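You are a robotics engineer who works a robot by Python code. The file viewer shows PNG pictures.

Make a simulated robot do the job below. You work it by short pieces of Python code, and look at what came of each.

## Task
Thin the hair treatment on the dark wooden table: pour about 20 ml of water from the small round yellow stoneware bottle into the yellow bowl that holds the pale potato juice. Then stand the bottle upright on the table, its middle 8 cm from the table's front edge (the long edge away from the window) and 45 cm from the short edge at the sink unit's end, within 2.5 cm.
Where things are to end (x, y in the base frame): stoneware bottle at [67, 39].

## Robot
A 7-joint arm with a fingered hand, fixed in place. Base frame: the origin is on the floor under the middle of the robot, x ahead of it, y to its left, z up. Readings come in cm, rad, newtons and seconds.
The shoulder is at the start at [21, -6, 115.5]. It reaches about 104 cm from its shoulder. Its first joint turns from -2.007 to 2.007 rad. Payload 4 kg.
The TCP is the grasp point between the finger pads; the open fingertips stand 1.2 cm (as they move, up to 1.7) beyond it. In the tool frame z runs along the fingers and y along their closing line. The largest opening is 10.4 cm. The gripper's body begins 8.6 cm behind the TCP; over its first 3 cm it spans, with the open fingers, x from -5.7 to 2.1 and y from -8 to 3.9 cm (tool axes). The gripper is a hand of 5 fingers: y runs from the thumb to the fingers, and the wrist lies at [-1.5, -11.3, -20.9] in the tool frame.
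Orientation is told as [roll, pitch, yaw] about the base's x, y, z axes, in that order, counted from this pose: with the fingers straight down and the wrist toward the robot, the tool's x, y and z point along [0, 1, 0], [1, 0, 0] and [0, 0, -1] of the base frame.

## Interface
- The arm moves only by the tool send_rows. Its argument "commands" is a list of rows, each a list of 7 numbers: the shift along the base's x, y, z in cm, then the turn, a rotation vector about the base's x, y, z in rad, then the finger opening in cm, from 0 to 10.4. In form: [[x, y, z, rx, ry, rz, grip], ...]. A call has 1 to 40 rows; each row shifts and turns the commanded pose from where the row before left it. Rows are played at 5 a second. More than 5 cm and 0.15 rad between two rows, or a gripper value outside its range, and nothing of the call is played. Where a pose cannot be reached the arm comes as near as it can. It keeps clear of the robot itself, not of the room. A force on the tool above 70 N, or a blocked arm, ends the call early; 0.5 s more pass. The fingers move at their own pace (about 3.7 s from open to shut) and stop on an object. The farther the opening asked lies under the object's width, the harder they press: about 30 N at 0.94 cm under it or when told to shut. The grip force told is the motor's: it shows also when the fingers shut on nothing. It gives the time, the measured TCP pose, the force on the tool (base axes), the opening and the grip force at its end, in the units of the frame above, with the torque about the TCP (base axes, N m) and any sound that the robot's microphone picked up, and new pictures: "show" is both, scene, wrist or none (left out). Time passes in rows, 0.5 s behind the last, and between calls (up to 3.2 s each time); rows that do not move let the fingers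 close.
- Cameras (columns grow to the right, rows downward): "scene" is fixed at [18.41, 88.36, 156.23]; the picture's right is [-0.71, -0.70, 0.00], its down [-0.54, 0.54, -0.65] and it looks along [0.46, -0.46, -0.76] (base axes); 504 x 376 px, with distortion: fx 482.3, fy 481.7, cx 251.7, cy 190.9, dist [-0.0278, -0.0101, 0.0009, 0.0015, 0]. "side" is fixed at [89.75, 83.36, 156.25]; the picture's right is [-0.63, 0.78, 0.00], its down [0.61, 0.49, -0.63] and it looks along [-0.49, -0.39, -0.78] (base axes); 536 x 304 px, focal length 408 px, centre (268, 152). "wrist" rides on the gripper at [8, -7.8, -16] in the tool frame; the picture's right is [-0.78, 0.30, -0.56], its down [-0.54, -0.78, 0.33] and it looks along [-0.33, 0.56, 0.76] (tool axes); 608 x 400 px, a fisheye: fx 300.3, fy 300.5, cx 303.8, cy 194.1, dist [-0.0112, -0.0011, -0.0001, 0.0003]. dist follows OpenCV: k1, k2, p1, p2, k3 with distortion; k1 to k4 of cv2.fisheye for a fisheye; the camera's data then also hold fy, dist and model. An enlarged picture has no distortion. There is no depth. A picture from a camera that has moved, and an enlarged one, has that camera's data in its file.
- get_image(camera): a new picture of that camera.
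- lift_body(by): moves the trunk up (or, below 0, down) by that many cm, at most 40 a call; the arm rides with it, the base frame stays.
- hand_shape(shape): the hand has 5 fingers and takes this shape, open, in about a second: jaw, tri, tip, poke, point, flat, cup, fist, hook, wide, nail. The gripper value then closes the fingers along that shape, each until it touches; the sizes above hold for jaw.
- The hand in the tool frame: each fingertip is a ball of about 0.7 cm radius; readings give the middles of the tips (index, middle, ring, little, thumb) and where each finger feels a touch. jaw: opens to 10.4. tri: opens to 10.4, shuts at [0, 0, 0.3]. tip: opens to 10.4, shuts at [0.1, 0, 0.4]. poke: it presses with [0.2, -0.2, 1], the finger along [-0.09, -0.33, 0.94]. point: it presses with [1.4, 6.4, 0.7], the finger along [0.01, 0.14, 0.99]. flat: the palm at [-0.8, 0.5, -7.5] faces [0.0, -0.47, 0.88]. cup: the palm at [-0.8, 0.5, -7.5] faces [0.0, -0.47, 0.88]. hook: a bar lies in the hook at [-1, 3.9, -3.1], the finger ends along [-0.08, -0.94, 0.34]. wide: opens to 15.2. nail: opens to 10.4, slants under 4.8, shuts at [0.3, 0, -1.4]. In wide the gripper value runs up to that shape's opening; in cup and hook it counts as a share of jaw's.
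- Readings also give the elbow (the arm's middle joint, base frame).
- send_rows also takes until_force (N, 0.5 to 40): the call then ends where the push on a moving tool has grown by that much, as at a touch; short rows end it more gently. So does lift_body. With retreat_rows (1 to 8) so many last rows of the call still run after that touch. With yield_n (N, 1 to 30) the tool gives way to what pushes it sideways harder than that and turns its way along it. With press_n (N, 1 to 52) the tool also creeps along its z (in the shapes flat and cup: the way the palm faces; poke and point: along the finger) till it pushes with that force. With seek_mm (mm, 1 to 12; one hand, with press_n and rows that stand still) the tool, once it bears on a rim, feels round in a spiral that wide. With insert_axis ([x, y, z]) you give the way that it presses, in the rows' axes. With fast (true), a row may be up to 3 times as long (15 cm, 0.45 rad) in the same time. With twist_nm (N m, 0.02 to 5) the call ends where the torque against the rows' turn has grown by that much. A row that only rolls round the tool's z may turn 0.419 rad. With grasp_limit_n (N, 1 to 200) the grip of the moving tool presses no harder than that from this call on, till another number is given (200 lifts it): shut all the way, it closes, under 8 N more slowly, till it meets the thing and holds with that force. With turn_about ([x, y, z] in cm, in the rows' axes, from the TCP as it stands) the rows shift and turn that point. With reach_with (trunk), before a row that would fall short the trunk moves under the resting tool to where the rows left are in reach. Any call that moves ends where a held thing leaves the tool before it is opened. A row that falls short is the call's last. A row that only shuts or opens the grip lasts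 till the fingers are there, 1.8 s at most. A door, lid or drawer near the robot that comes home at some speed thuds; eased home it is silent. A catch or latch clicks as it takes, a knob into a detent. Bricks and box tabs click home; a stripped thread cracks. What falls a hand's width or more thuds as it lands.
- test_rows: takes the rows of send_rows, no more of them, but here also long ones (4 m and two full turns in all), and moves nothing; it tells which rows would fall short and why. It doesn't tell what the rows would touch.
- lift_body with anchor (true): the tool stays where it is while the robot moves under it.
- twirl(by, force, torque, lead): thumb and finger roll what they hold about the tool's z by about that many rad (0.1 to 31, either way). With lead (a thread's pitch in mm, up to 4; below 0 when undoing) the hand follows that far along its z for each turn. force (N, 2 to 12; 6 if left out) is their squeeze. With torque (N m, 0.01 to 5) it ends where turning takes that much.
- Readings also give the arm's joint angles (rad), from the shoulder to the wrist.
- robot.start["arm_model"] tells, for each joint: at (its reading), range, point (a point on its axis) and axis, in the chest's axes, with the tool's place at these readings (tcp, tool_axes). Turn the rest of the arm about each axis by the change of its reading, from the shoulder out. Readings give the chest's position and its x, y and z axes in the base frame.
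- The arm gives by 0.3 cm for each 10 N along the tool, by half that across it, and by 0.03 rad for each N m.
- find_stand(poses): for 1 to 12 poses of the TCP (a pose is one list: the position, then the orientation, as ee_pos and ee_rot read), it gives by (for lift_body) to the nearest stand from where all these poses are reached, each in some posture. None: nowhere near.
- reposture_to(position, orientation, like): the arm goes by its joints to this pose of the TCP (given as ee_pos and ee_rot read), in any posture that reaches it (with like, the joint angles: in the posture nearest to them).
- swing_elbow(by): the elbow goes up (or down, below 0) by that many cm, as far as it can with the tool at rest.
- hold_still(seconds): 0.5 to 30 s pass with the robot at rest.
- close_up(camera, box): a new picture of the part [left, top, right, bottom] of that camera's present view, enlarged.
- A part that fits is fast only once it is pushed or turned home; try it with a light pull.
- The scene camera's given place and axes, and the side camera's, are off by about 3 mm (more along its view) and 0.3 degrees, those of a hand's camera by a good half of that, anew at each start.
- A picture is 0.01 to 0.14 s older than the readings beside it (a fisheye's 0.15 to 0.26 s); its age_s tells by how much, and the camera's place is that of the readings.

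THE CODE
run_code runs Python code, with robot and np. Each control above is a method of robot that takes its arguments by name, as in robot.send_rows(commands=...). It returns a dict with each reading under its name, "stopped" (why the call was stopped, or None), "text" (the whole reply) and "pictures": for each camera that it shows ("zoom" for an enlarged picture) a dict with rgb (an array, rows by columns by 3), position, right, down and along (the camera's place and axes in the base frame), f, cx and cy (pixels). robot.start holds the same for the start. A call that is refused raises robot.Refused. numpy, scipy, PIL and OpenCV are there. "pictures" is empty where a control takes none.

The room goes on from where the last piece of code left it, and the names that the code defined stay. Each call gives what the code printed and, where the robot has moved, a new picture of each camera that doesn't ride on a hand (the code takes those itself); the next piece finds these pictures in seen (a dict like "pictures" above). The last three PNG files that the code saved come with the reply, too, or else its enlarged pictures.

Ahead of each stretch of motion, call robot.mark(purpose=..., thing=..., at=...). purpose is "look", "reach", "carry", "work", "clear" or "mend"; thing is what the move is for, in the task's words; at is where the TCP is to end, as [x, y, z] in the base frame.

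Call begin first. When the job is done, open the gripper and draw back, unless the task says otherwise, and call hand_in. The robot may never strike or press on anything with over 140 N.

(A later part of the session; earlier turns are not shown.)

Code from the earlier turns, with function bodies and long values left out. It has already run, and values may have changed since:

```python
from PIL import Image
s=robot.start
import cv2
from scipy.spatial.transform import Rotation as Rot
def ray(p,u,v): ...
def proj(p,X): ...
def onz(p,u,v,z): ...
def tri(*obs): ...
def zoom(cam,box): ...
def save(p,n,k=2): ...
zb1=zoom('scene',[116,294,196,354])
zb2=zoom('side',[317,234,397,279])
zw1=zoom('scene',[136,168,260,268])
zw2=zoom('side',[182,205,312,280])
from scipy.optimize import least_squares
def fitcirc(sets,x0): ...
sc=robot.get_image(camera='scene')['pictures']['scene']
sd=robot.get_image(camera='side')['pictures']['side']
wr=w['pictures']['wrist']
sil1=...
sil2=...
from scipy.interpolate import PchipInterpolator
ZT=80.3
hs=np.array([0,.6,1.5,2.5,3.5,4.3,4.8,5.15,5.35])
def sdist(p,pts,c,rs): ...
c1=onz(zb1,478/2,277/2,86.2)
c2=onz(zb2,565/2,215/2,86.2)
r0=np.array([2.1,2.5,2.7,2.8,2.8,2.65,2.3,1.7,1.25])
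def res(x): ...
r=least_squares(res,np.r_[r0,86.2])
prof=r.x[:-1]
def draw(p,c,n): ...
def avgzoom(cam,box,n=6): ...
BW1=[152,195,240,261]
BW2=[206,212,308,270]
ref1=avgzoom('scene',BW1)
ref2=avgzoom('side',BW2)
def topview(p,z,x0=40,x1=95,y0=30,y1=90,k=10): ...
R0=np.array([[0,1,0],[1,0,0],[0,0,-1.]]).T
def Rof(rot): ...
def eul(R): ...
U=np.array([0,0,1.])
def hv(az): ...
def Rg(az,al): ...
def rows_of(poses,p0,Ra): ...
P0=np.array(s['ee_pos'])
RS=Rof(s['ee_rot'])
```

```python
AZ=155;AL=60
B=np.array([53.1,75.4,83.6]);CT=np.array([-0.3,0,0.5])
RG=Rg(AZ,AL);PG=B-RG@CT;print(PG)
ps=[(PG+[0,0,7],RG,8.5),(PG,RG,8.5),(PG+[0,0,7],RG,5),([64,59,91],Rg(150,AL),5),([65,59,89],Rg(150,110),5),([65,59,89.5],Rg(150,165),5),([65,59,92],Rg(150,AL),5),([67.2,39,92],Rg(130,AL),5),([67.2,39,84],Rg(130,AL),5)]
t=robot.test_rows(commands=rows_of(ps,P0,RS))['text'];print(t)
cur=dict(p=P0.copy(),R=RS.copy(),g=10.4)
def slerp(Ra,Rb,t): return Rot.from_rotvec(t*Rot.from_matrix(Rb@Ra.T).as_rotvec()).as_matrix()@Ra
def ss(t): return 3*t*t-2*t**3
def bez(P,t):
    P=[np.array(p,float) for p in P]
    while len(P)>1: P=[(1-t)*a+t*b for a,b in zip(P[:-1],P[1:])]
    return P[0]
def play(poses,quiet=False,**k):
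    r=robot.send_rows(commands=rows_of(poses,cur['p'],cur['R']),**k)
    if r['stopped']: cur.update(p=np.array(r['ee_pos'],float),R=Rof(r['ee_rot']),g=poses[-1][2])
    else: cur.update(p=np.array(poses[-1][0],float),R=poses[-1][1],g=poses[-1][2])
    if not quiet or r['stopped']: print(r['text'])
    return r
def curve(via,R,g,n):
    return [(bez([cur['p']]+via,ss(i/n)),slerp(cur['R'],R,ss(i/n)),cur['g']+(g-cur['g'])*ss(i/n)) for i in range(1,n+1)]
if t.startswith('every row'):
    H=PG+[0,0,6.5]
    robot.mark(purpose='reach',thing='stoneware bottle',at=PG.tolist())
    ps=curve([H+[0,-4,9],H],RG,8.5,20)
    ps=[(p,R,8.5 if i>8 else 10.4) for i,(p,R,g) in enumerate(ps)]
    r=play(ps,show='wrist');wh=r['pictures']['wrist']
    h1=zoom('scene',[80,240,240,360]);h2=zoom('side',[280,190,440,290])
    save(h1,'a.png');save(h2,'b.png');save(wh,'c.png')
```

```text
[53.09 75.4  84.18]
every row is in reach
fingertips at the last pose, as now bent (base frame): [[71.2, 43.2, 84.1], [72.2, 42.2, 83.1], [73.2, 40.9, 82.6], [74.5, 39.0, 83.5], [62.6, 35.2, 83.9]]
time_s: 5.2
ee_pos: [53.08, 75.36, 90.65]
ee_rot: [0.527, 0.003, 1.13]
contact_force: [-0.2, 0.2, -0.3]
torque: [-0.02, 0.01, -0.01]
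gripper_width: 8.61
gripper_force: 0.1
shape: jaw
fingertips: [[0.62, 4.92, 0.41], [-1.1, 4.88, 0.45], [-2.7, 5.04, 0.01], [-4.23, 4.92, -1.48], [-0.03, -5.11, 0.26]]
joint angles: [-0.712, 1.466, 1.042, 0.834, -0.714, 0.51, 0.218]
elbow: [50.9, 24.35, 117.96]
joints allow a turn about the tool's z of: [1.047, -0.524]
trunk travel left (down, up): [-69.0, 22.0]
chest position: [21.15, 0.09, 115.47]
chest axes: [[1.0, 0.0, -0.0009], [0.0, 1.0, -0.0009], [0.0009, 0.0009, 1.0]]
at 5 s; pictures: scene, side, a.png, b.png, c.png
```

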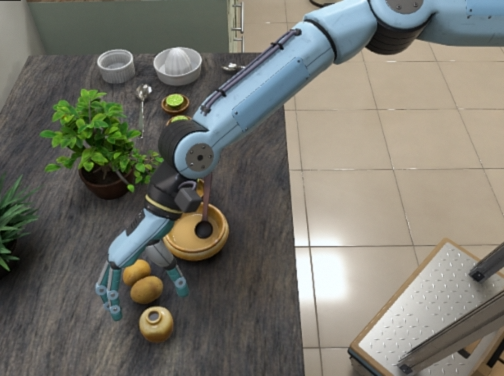

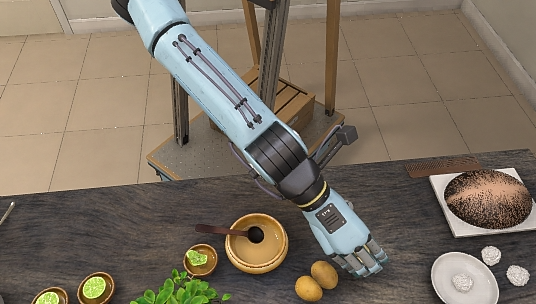

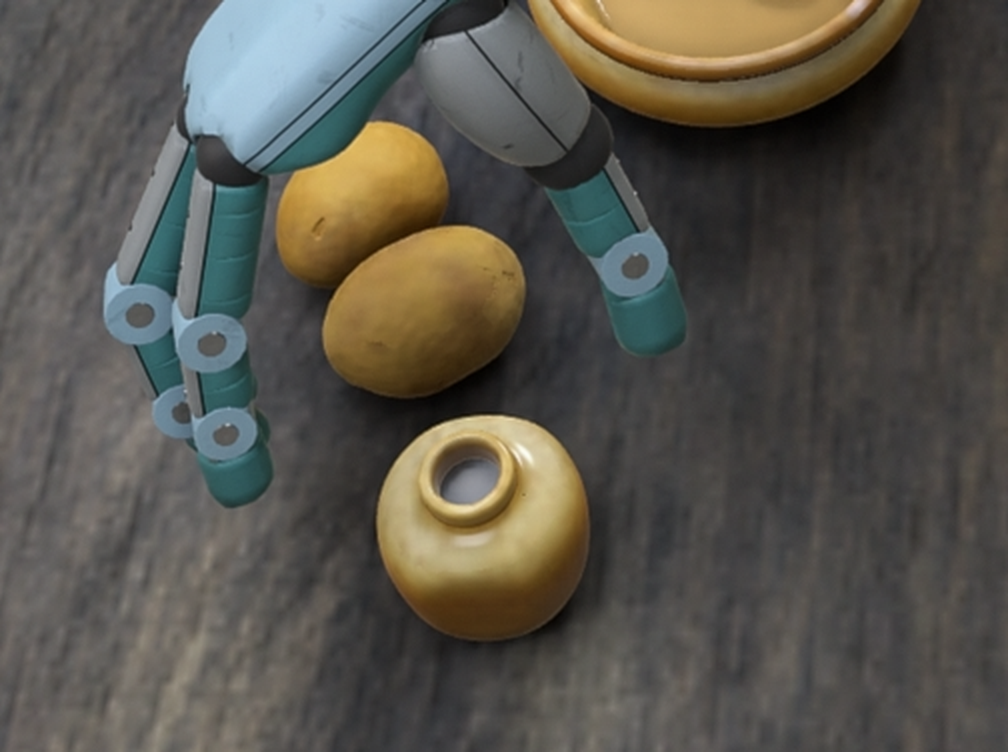

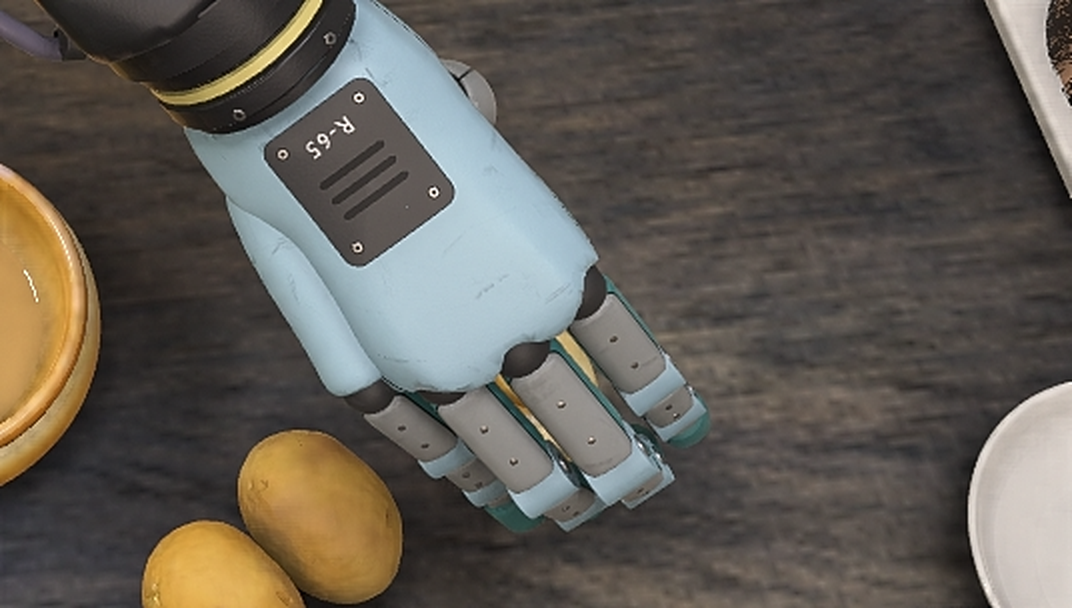

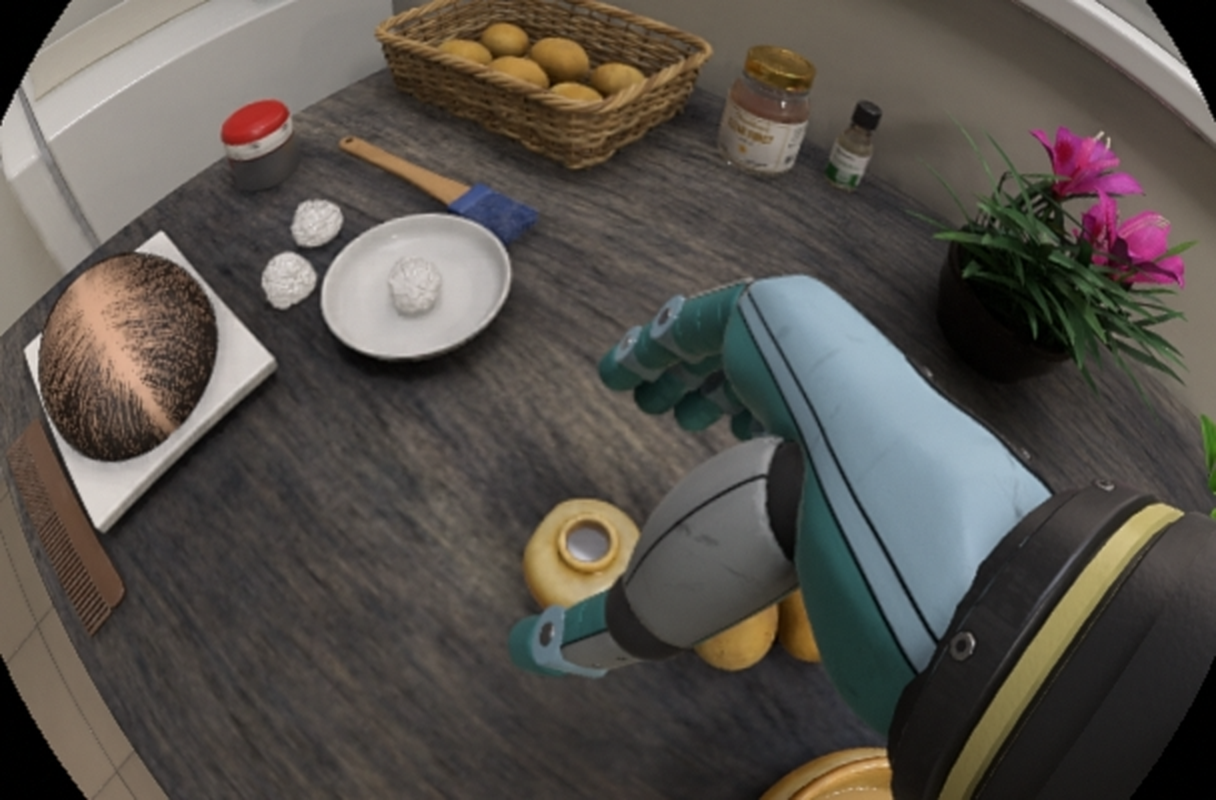

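```python
zb3=avgzoom('wrist',[243,243,345,310],3);save(zb3,'a.png')
print(proj(zb3,[53.1,75.4,86.2])*2, zb3['position'],zb3['f'])
Rm=Rof(r['ee_rot']);tips=np.array(r['ee_pos'])+np.array(r['fingertips'])@Rm.T
print(tips);print(proj(h1,tips)*2);print(proj(h2,tips)*2);print(proj(wh,tips)*2)
```

```text
[[594.27 531.2 ]] [ 50.91  67.96 108.48] 1678.0
[[54.51 80.13 90.59]
 [55.82 79.46 89.69]
 [57.33 78.92 89.27]
 [59.16 77.93 89.79]
 [50.8  70.78 90.43]]
[[231.41 492.15]
 [230.84 454.66]
 [216.89 407.54]
 [203.06 324.24]
 [640.14 340.67]]
[[671.4  422.69]
 [620.88 456.43]
 [574.   491.31]
 [512.99 511.56]
 [455.64 153.73]]
[[614.09 377.59]
 [648.53 403.62]
 [687.91 418.69]
 [742.22 430.34]
 [534.97 649.41]]
at 5 s; pictures: a.png
```

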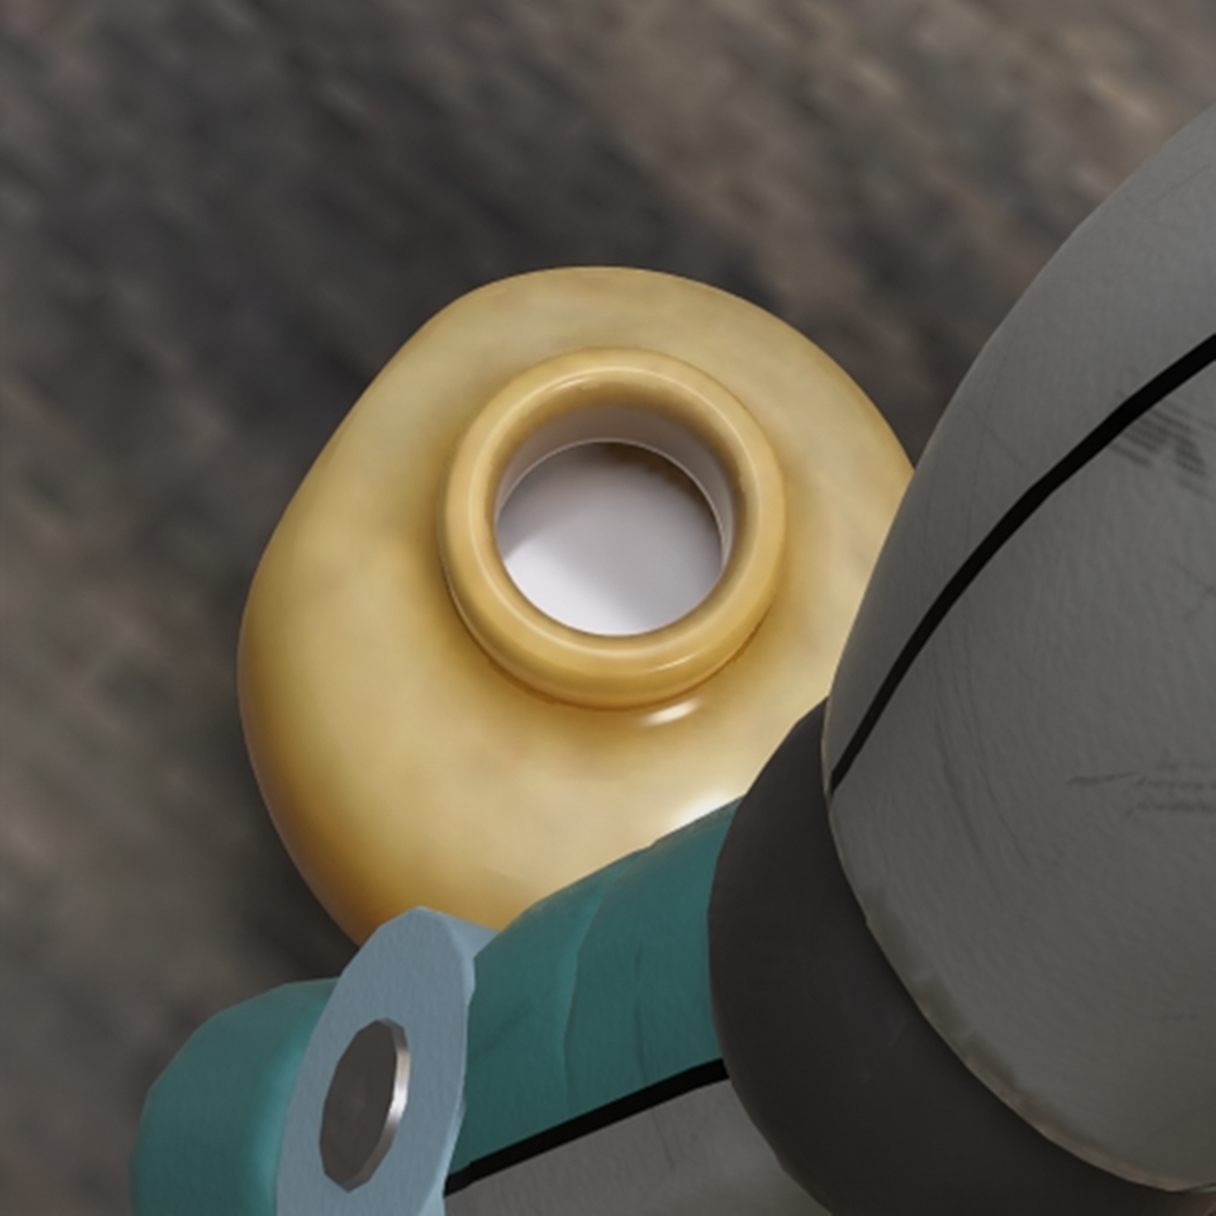

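```python
print(tri((zb1,478/2,275/2),(zb2,565/2,214/2),(zb3,613/2,512/2)))
c3=onz(zb3,613/2,512/2,86.15);c1=onz(zb1,478/2,277/2,86.15);c2=onz(zb2,565/2,215/2,86.15);print(c3)
sil3=np.array([(910,465),(850,385),(780,322),(700,282),(600,265),(520,273),(465,293),(400,360),(330,460),(270,550),(242,620),(238,690),(255,770),(300,870),(355,942)])/2
def contact(p,pts,c):
    f=PchipInterpolator(hs,prof);h=np.linspace(0,hs[-1],120);R=f(h);o=[]
    for u,v in pts:
        O,d=ray(p,u,v);X=O+np.outer((ZT+h-O[2])/d[2],d);e=np.hypot(X[:,0]-c[0],X[:,1]-c[1])-R;i=e.argmin()
        o.append([np.degrees(np.arctan2(X[i,1]-c[1],X[i,0]-c[0]))%360,h[i],R[i]+e[i],e[i]])
    return np.array(o)
print(contact(zb3,sil3,c3));print(contact(zb1,sil1,c1));print(contact(zb2,sil2,c2))
print('mouth inner r',(735-495)/4/zb3['f']*np.linalg.norm(c3-zb3['position']),'outer',(786-441)/4/zb3['f']*np.linalg.norm(c3-zb3['position']))
```

```text
(array([53.15, 75.42, 86.31]), [0.3, 0.23, 0.1])
[53.25 75.54 86.15]
[[ 16.9    4.     2.57   0.02]
 [ 32.15   4.36   2.41  -0.03]
 [ 48.9    4.41   2.41  -0.02]
 [ 64.96   4.45   2.4   -0.  ]
 [ 83.35   4.45   2.4   -0.  ]
 [ 97.74   4.41   2.43   0.  ]
 [108.07   4.36   2.42  -0.02]
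 [123.04   4.05   2.32  -0.22]
 [144.23   3.78   2.27  -0.34]
 [162.46   3.64   2.44  -0.19]
 [174.06   3.55   2.58  -0.07]
 [184.36   3.42   2.63  -0.01]
 [195.14   3.06   2.63   0.  ]
 [207.48   2.02   2.55   0.01]
 [221.12   1.62   2.5    0.02]]
[[313.68   4.54   2.3   -0.06]
 [336.04   4.63   2.3   -0.02]
 [356.73   4.59   2.34   0.  ]
 [ 19.22   4.45   2.44   0.04]
 [ 37.47   4.09   2.57   0.04]
 [ 50.91   3.78   2.63   0.02]
 [ 66.9    3.55   2.64  -0.  ]
 [ 80.97   3.01   2.64   0.02]
 [ 89.38   1.8    2.52   0.01]
 [102.99   1.39   2.47   0.03]
 [118.13   1.12   2.35  -0.01]
 [133.39   0.31   1.99  -0.05]
 [155.65   0.     1.86  -0.05]
 [182.3    0.27   1.96  -0.07]
 [200.75   1.12   2.31  -0.06]
 [220.49   1.44   2.43  -0.02]
 [232.43   2.11   2.59   0.04]
 [241.48   3.28   2.69   0.05]
 [257.56   3.64   2.66   0.03]
 [274.17   3.91   2.6    0.02]
 [291.71   4.41   2.42  -0.01]]
[[218.88   4.54   2.39   0.03]
 [240.59   4.41   2.48   0.06]
 [259.59   3.82   2.65   0.04]
 [278.93   3.55   2.67   0.03]
 [294.53   2.74   2.58  -0.03]
 [303.07   1.75   2.46  -0.05]
 [320.33   1.3    2.35  -0.07]
 [339.94   0.49   2.14   0.02]
 [  2.41   0.     1.96   0.05]
 [ 24.57   0.     1.95   0.04]
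 [ 42.1    0.45   2.19   0.08]
 [ 57.98   1.21   2.51   0.12]
 [ 77.03   1.53   2.49   0.02]
 [ 90.43   3.01   2.58  -0.05]
 [104.81   3.6    2.57  -0.07]
 [119.     3.73   2.55  -0.07]
 [135.46   4.14   2.43  -0.09]
 [153.06   4.45   2.36  -0.05]
 [173.9    4.59   2.36   0.02]
 [196.74   4.63   2.33   0.01]]
mouth inner r 0.8473123049258112 outer 1.2180114383308536
at 5 s; pictures: none, as the robot has not moved
```

```python
B=np.array([53.17,75.45,83.6]);PG=B-RG@np.array([-0.3,0,0.45]);print(PG)
robot.mark(purpose='reach',thing='stoneware bottle',at=PG.tolist())
ps=curve([PG],RG,8.5,7)
ps=[(p,R,8.5 if i<4 else 7.4) for i,(p,R,g) in enumerate(ps)]
r=play(ps,show='wrist');wh=r['pictures']['wrist']
h1=zoom('scene',[80,250,240,370]);h2=zoom('side',[270,200,430,300]);h3=zoom('wrist',[220,150,400,350])
save(h1,'a.png');save(h2,'b.png');save(h3,'c.png')
```

```text
[53.14 75.46 84.14]
time_s: 7.1
ee_pos: [53.17, 75.38, 84.18]
ee_rot: [0.527, 0.003, 1.13]
contact_force: [-0.3, 1.1, 1.0]
torque: [-0.02, 0.0, 0.01]
gripper_width: 7.73
gripper_force: 0.1
shape: jaw
fingertips: [[0.64, 4.39, 0.41], [-1.14, 4.44, 0.38], [-2.67, 4.56, 0.02], [-4.18, 4.58, -1.38], [0.01, -4.49, 0.33]]
joint angles: [-0.735, 1.587, 1.082, 0.754, -0.756, 0.487, 0.157]
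elbow: [50.01, 25.21, 112.95]
joints allow a turn about the tool's z of: [0.873, -0.349]
trunk travel left (down, up): [-69.0, 22.0]
chest position: [21.16, 0.09, 115.43]
chest axes: [[1.0, 0.0, -0.0009], [0.0, 1.0, -0.001], [0.0009, 0.001, 1.0]]
at 7 s; pictures: scene, side, a.png, b.png, c.png
```

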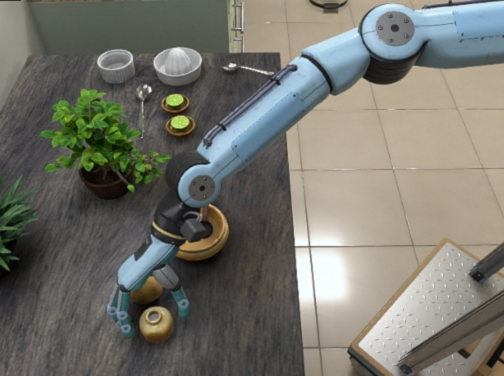

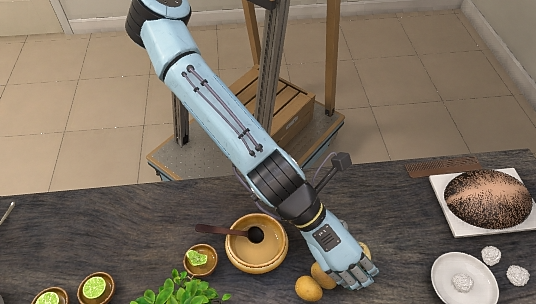

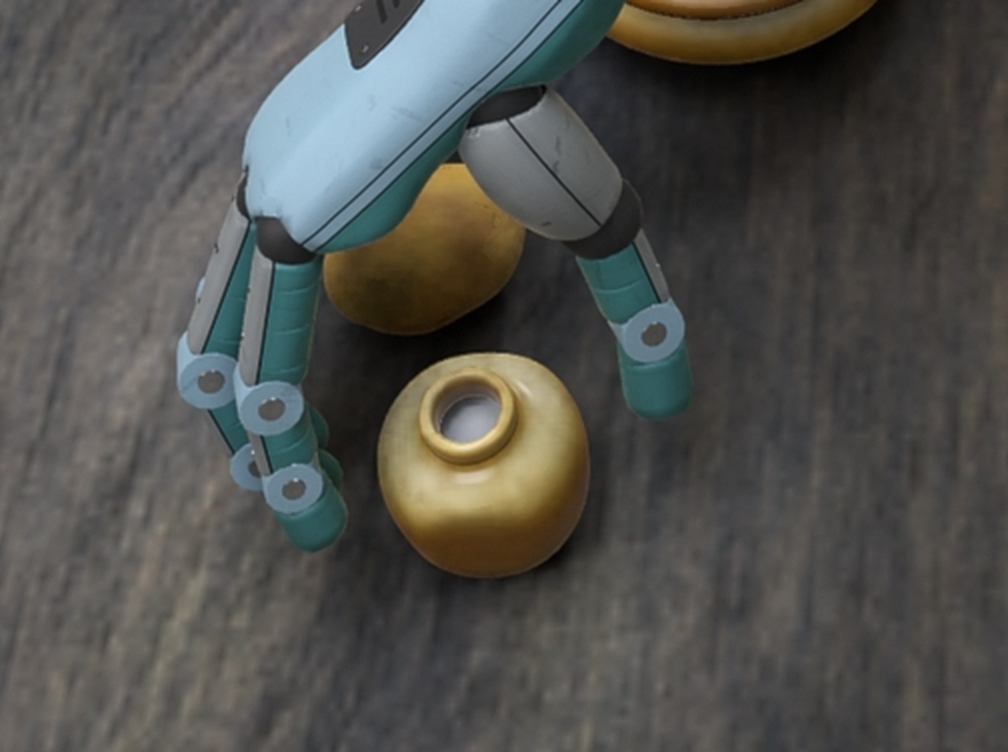

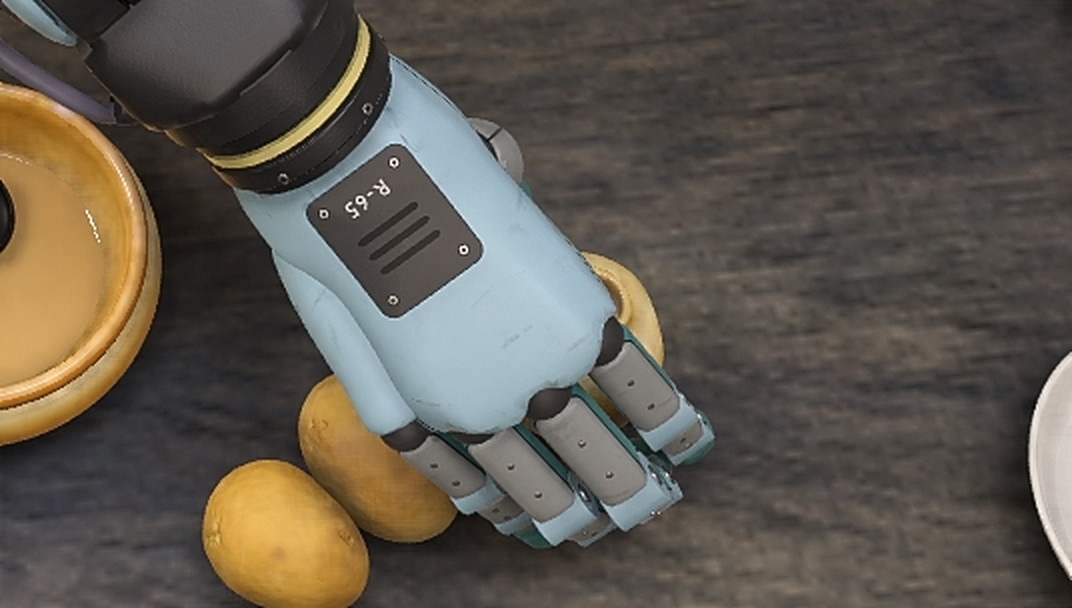

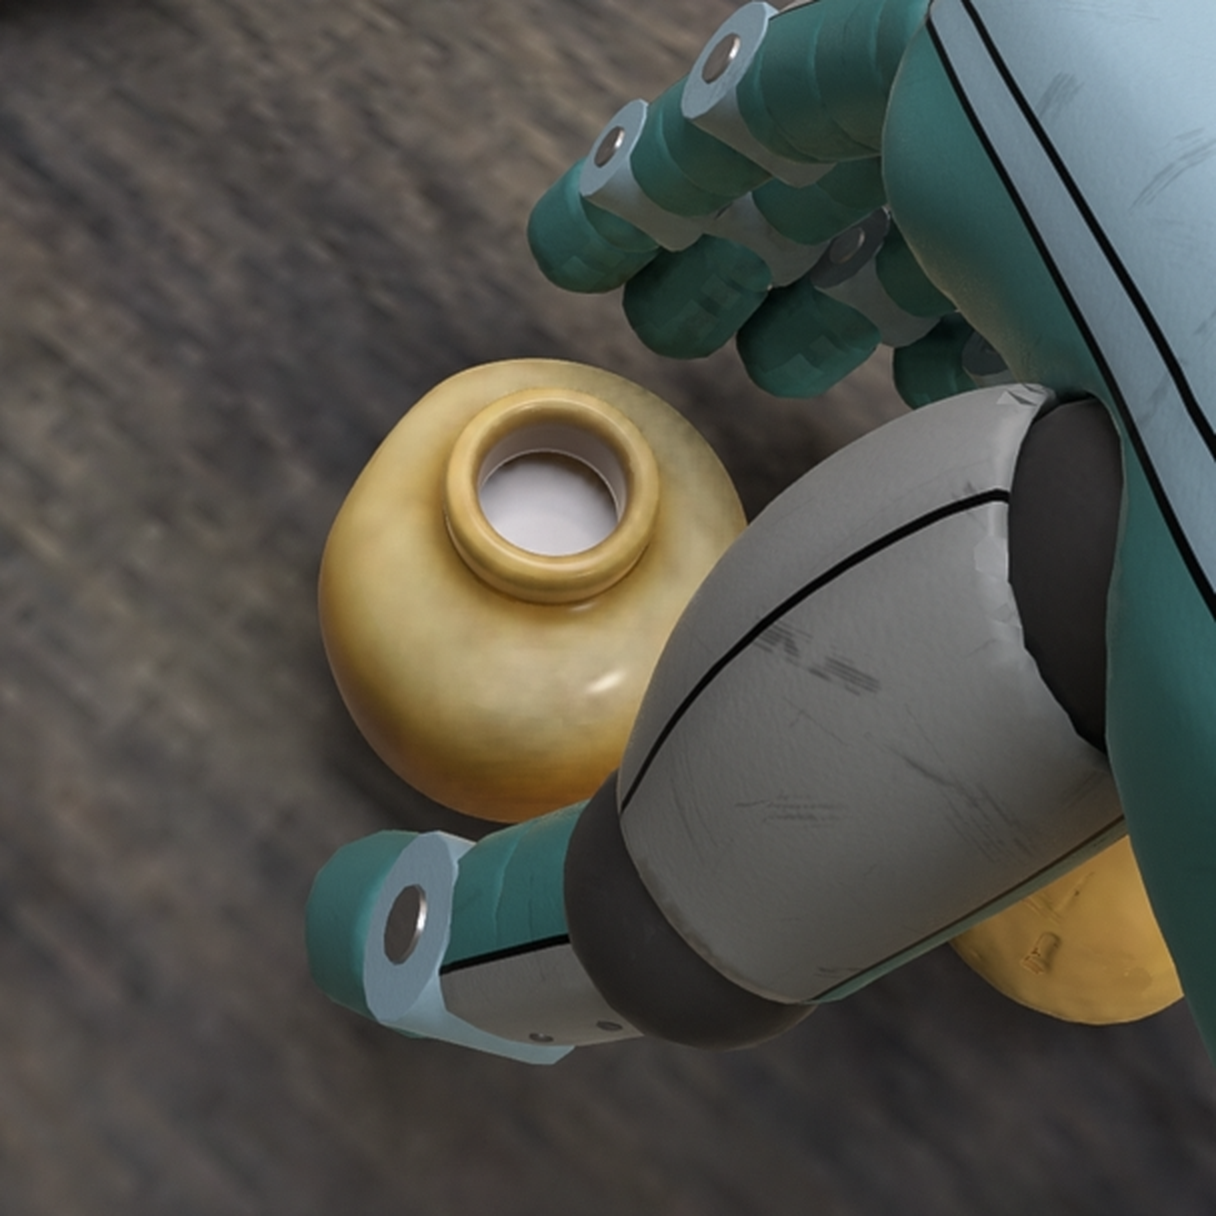

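```python
pre3=h3;rpre=r
PG2=PG+[0,0,-0.25]
robot.mark(purpose='reach',thing='stoneware bottle',at=PG2.tolist())
r=play([(PG2,RG,6.6),(PG2,RG,4.2),(PG2,RG,4.2)],grasp_limit_n=16)
h1=zoom('scene',[80,250,240,370]);h2=zoom('side',[270,200,430,300]);h3=zoom('wrist',[220,150,400,350])
save(h1,'a.png');save(h2,'b.png');save(h3,'c.png')
```

```text
time_s: 9.1
ee_pos: [53.09, 75.54, 83.99]
ee_rot: [0.529, -0.001, 1.131]
contact_force: [0.2, 1.1, 1.2]
mean force: [-0.33, 0.28, 1.17]
torque: [0.1, -0.02, 0.04]
gripper_width: 4.31
gripper_force: 3.7
shape: jaw
fingertips: [[0.54, 2.79, 0.42], [-1.13, 3.03, 0.35], [-2.67, 2.19, -0.02], [-4.19, 2.26, -1.26], [-0.02, -3.18, 0.29]]
touch: [[0.38, 2.36, 0.47], [-1.09, 2.4, 0.38], [-2.42, 1.68, 0.23], -, [0.01, -2.65, 0.34]]
joint angles: [-0.735, 1.592, 1.084, 0.75, -0.756, 0.485, 0.152]
elbow: [50.29, 25.32, 112.64]
joints allow a turn about the tool's z of: [0.873, -0.349]
trunk travel left (down, up): [-69.0, 22.0]
chest position: [21.16, 0.09, 115.43]
chest axes: [[1.0, 0.0, -0.0009], [0.0, 1.0, -0.001], [0.0009, 0.001, 1.0]]
at 9 s; pictures: scene, side, a.png, b.png, c.png
```

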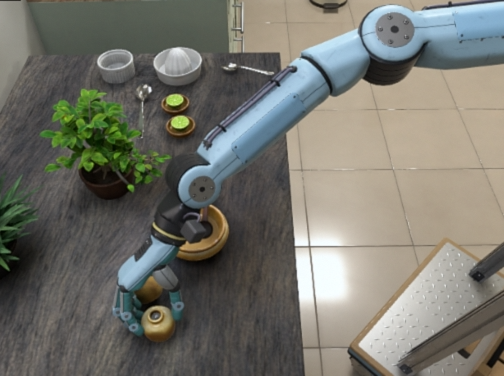

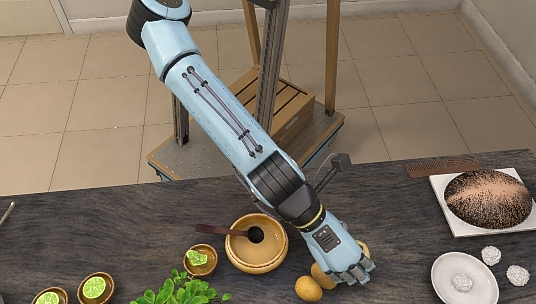

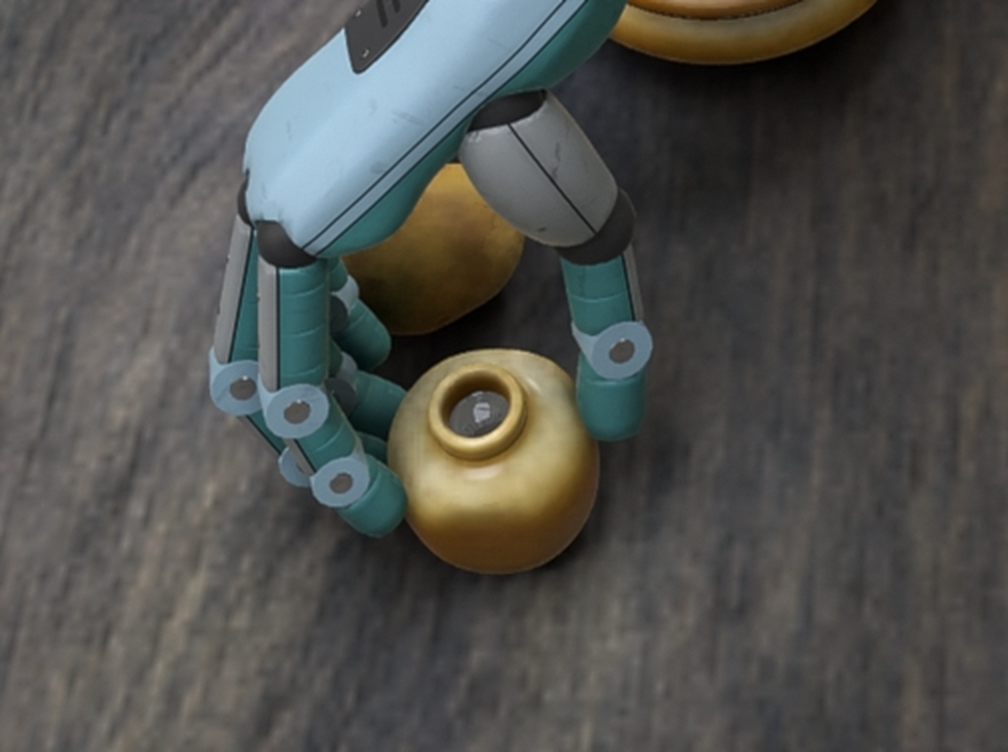

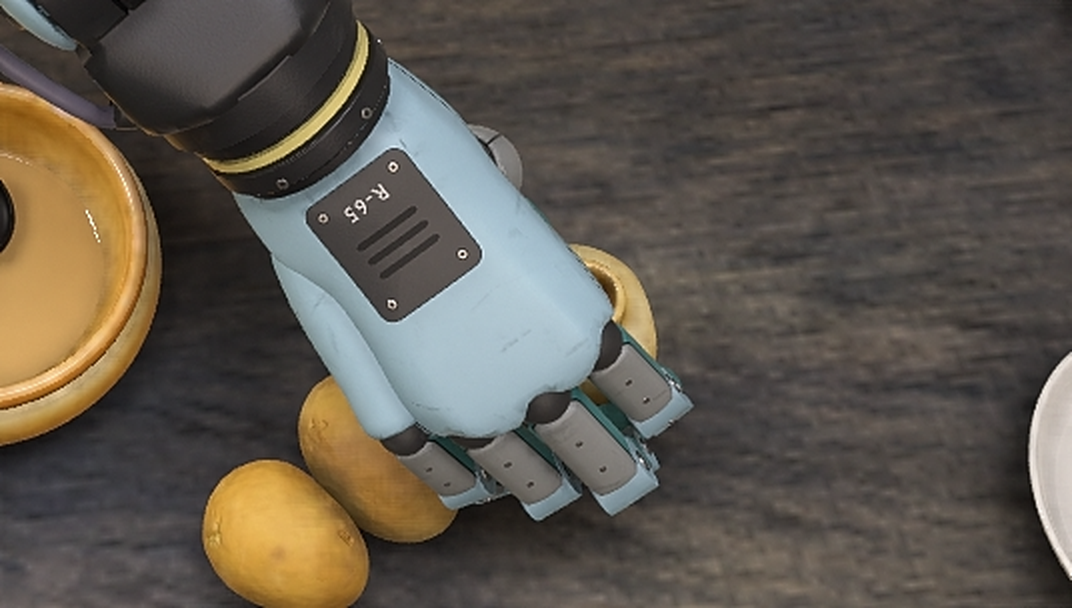

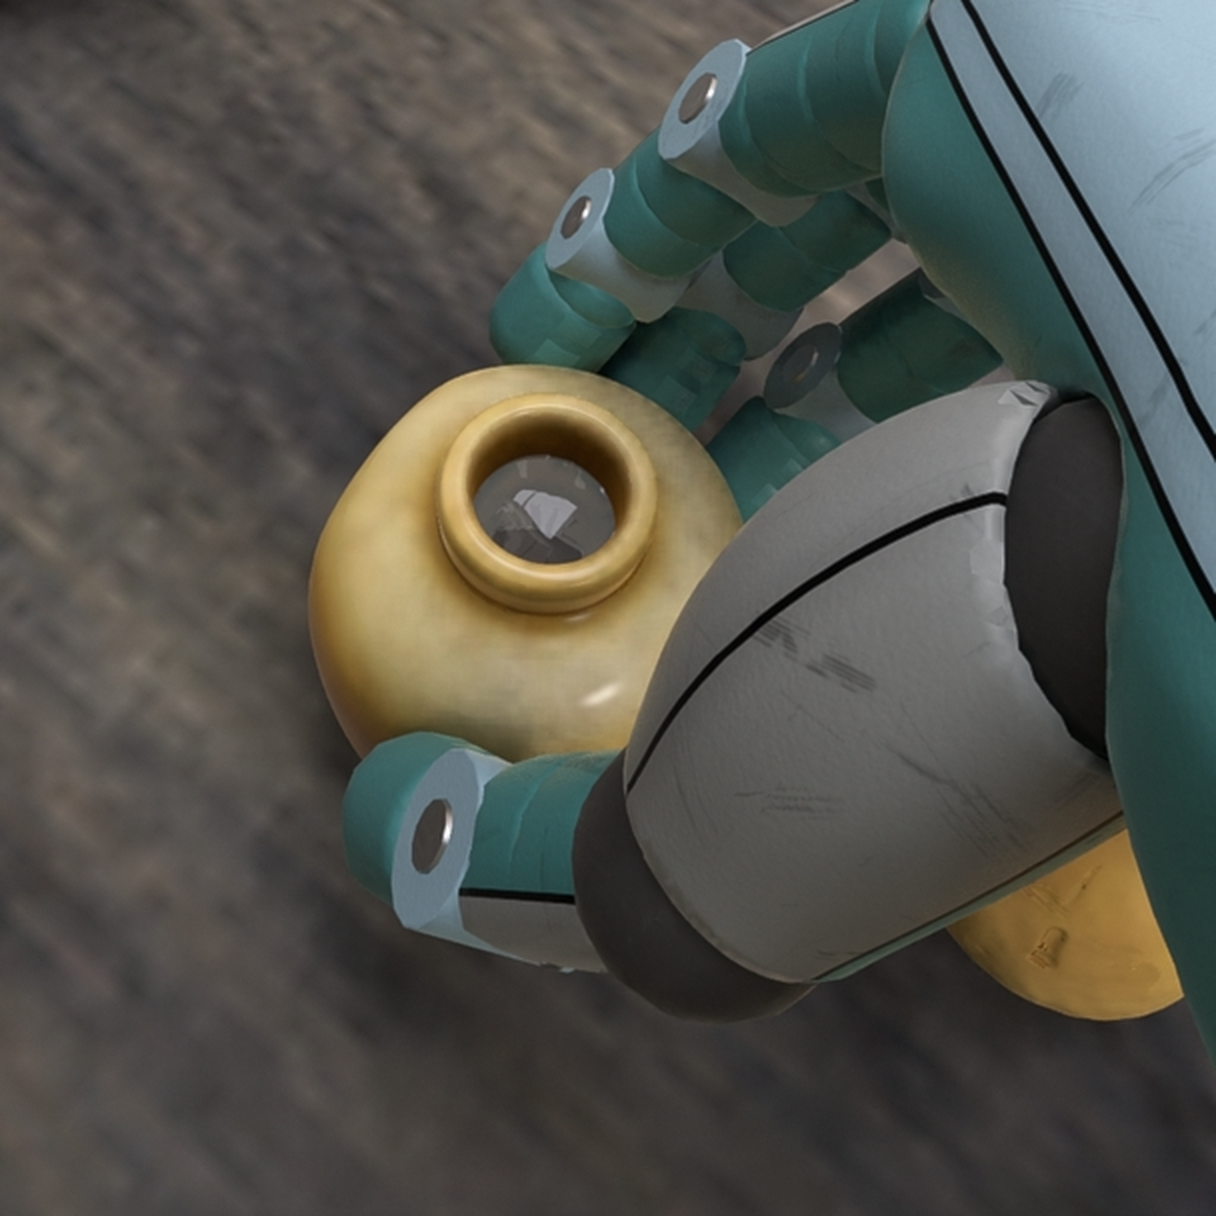

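```python
robot.mark(purpose='carry',thing='stoneware bottle',at=(PG2+[0,0,7.5]).tolist())
r=play([(PG2,RG,3.4)],grasp_limit_n=12);rgr=r
g3=zoom('wrist',[220,150,400,350]);g1=zoom('scene',[116,294,196,354])
if r['gripper_force']>7 and r['gripper_width']>3.7:
    r=play(curve([PG2+[0,0,7.5]],RG,3.4,8))
h1=zoom('scene',[90,270,210,376]);h2=zoom('side',[290,180,450,280]);h3=zoom('wrist',[220,150,400,350])
save(h1,'a.png');save(g3,'b.png');save(h3,'c.png')
```

```text
time_s: 10.1
ee_pos: [53.07, 75.52, 83.99]
ee_rot: [0.529, 0.001, 1.131]
contact_force: [-1.1, -0.2, 0.1]
mean force: [-0.12, 0.64, 1.21]
torque: [0.1, -0.02, 0.03]
gripper_width: 4.18
gripper_force: 12.1
shape: jaw
fingertips: [[0.64, 2.74, 0.39], [-1.15, 2.96, 0.44], [-2.71, 2.11, 0.06], [-4.19, 2.26, -1.26], [-0.02, -3.18, 0.29]]
touch: [[0.29, 2.36, 0.47], [-1.16, 2.45, 0.58], [-2.37, 1.63, 0.11], -, [-0.01, -2.75, 0.44]]
joint angles: [-0.735, 1.59, 1.084, 0.75, -0.756, 0.485, 0.152]
elbow: [50.29, 25.32, 112.64]
joints allow a turn about the tool's z of: [0.873, -0.349]
trunk travel left (down, up): [-69.0, 22.0]
chest position: [21.15, 0.09, 115.43]
chest axes: [[1.0, 0.0, -0.0009], [0.0, 1.0, -0.0009], [0.0009, 0.0009, 1.0]]
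time_s: 12.1
ee_pos: [53.03, 75.43, 91.44]
ee_rot: [0.525, 0.003, 1.131]
contact_force: [-0.3, 0.1, -0.9]
torque: [-0.02, 0.0, -0.01]
gripper_width: 4.17
gripper_force: 11.9
shape: jaw
fingertips: [[0.64, 2.74, 0.39], [-1.15, 2.96, 0.44], [-2.71, 2.11, 0.06], [-4.19, 2.26, -1.26], [-0.02, -3.18, 0.29]]
touch: [[0.27, 2.3, 0.56], [-1.19, 2.48, 0.46], [-2.55, 1.63, 0.15], -, [-0.01, -2.67, 0.4]]
joint angles: [-0.712, 1.459, 1.051, 0.834, -0.726, 0.52, 0.229]
elbow: [50.83, 24.27, 118.12]
joints allow a turn about the tool's z of: [1.047, -0.524]
trunk travel left (down, up): [-69.0, 22.0]
chest position: [21.16, 0.1, 115.43]
chest axes: [[1.0, 0.0, -0.0009], [0.0, 1.0, -0.001], [0.0009, 0.001, 1.0]]
at 12 s; pictures: scene, side, a.png, b.png, c.png
```

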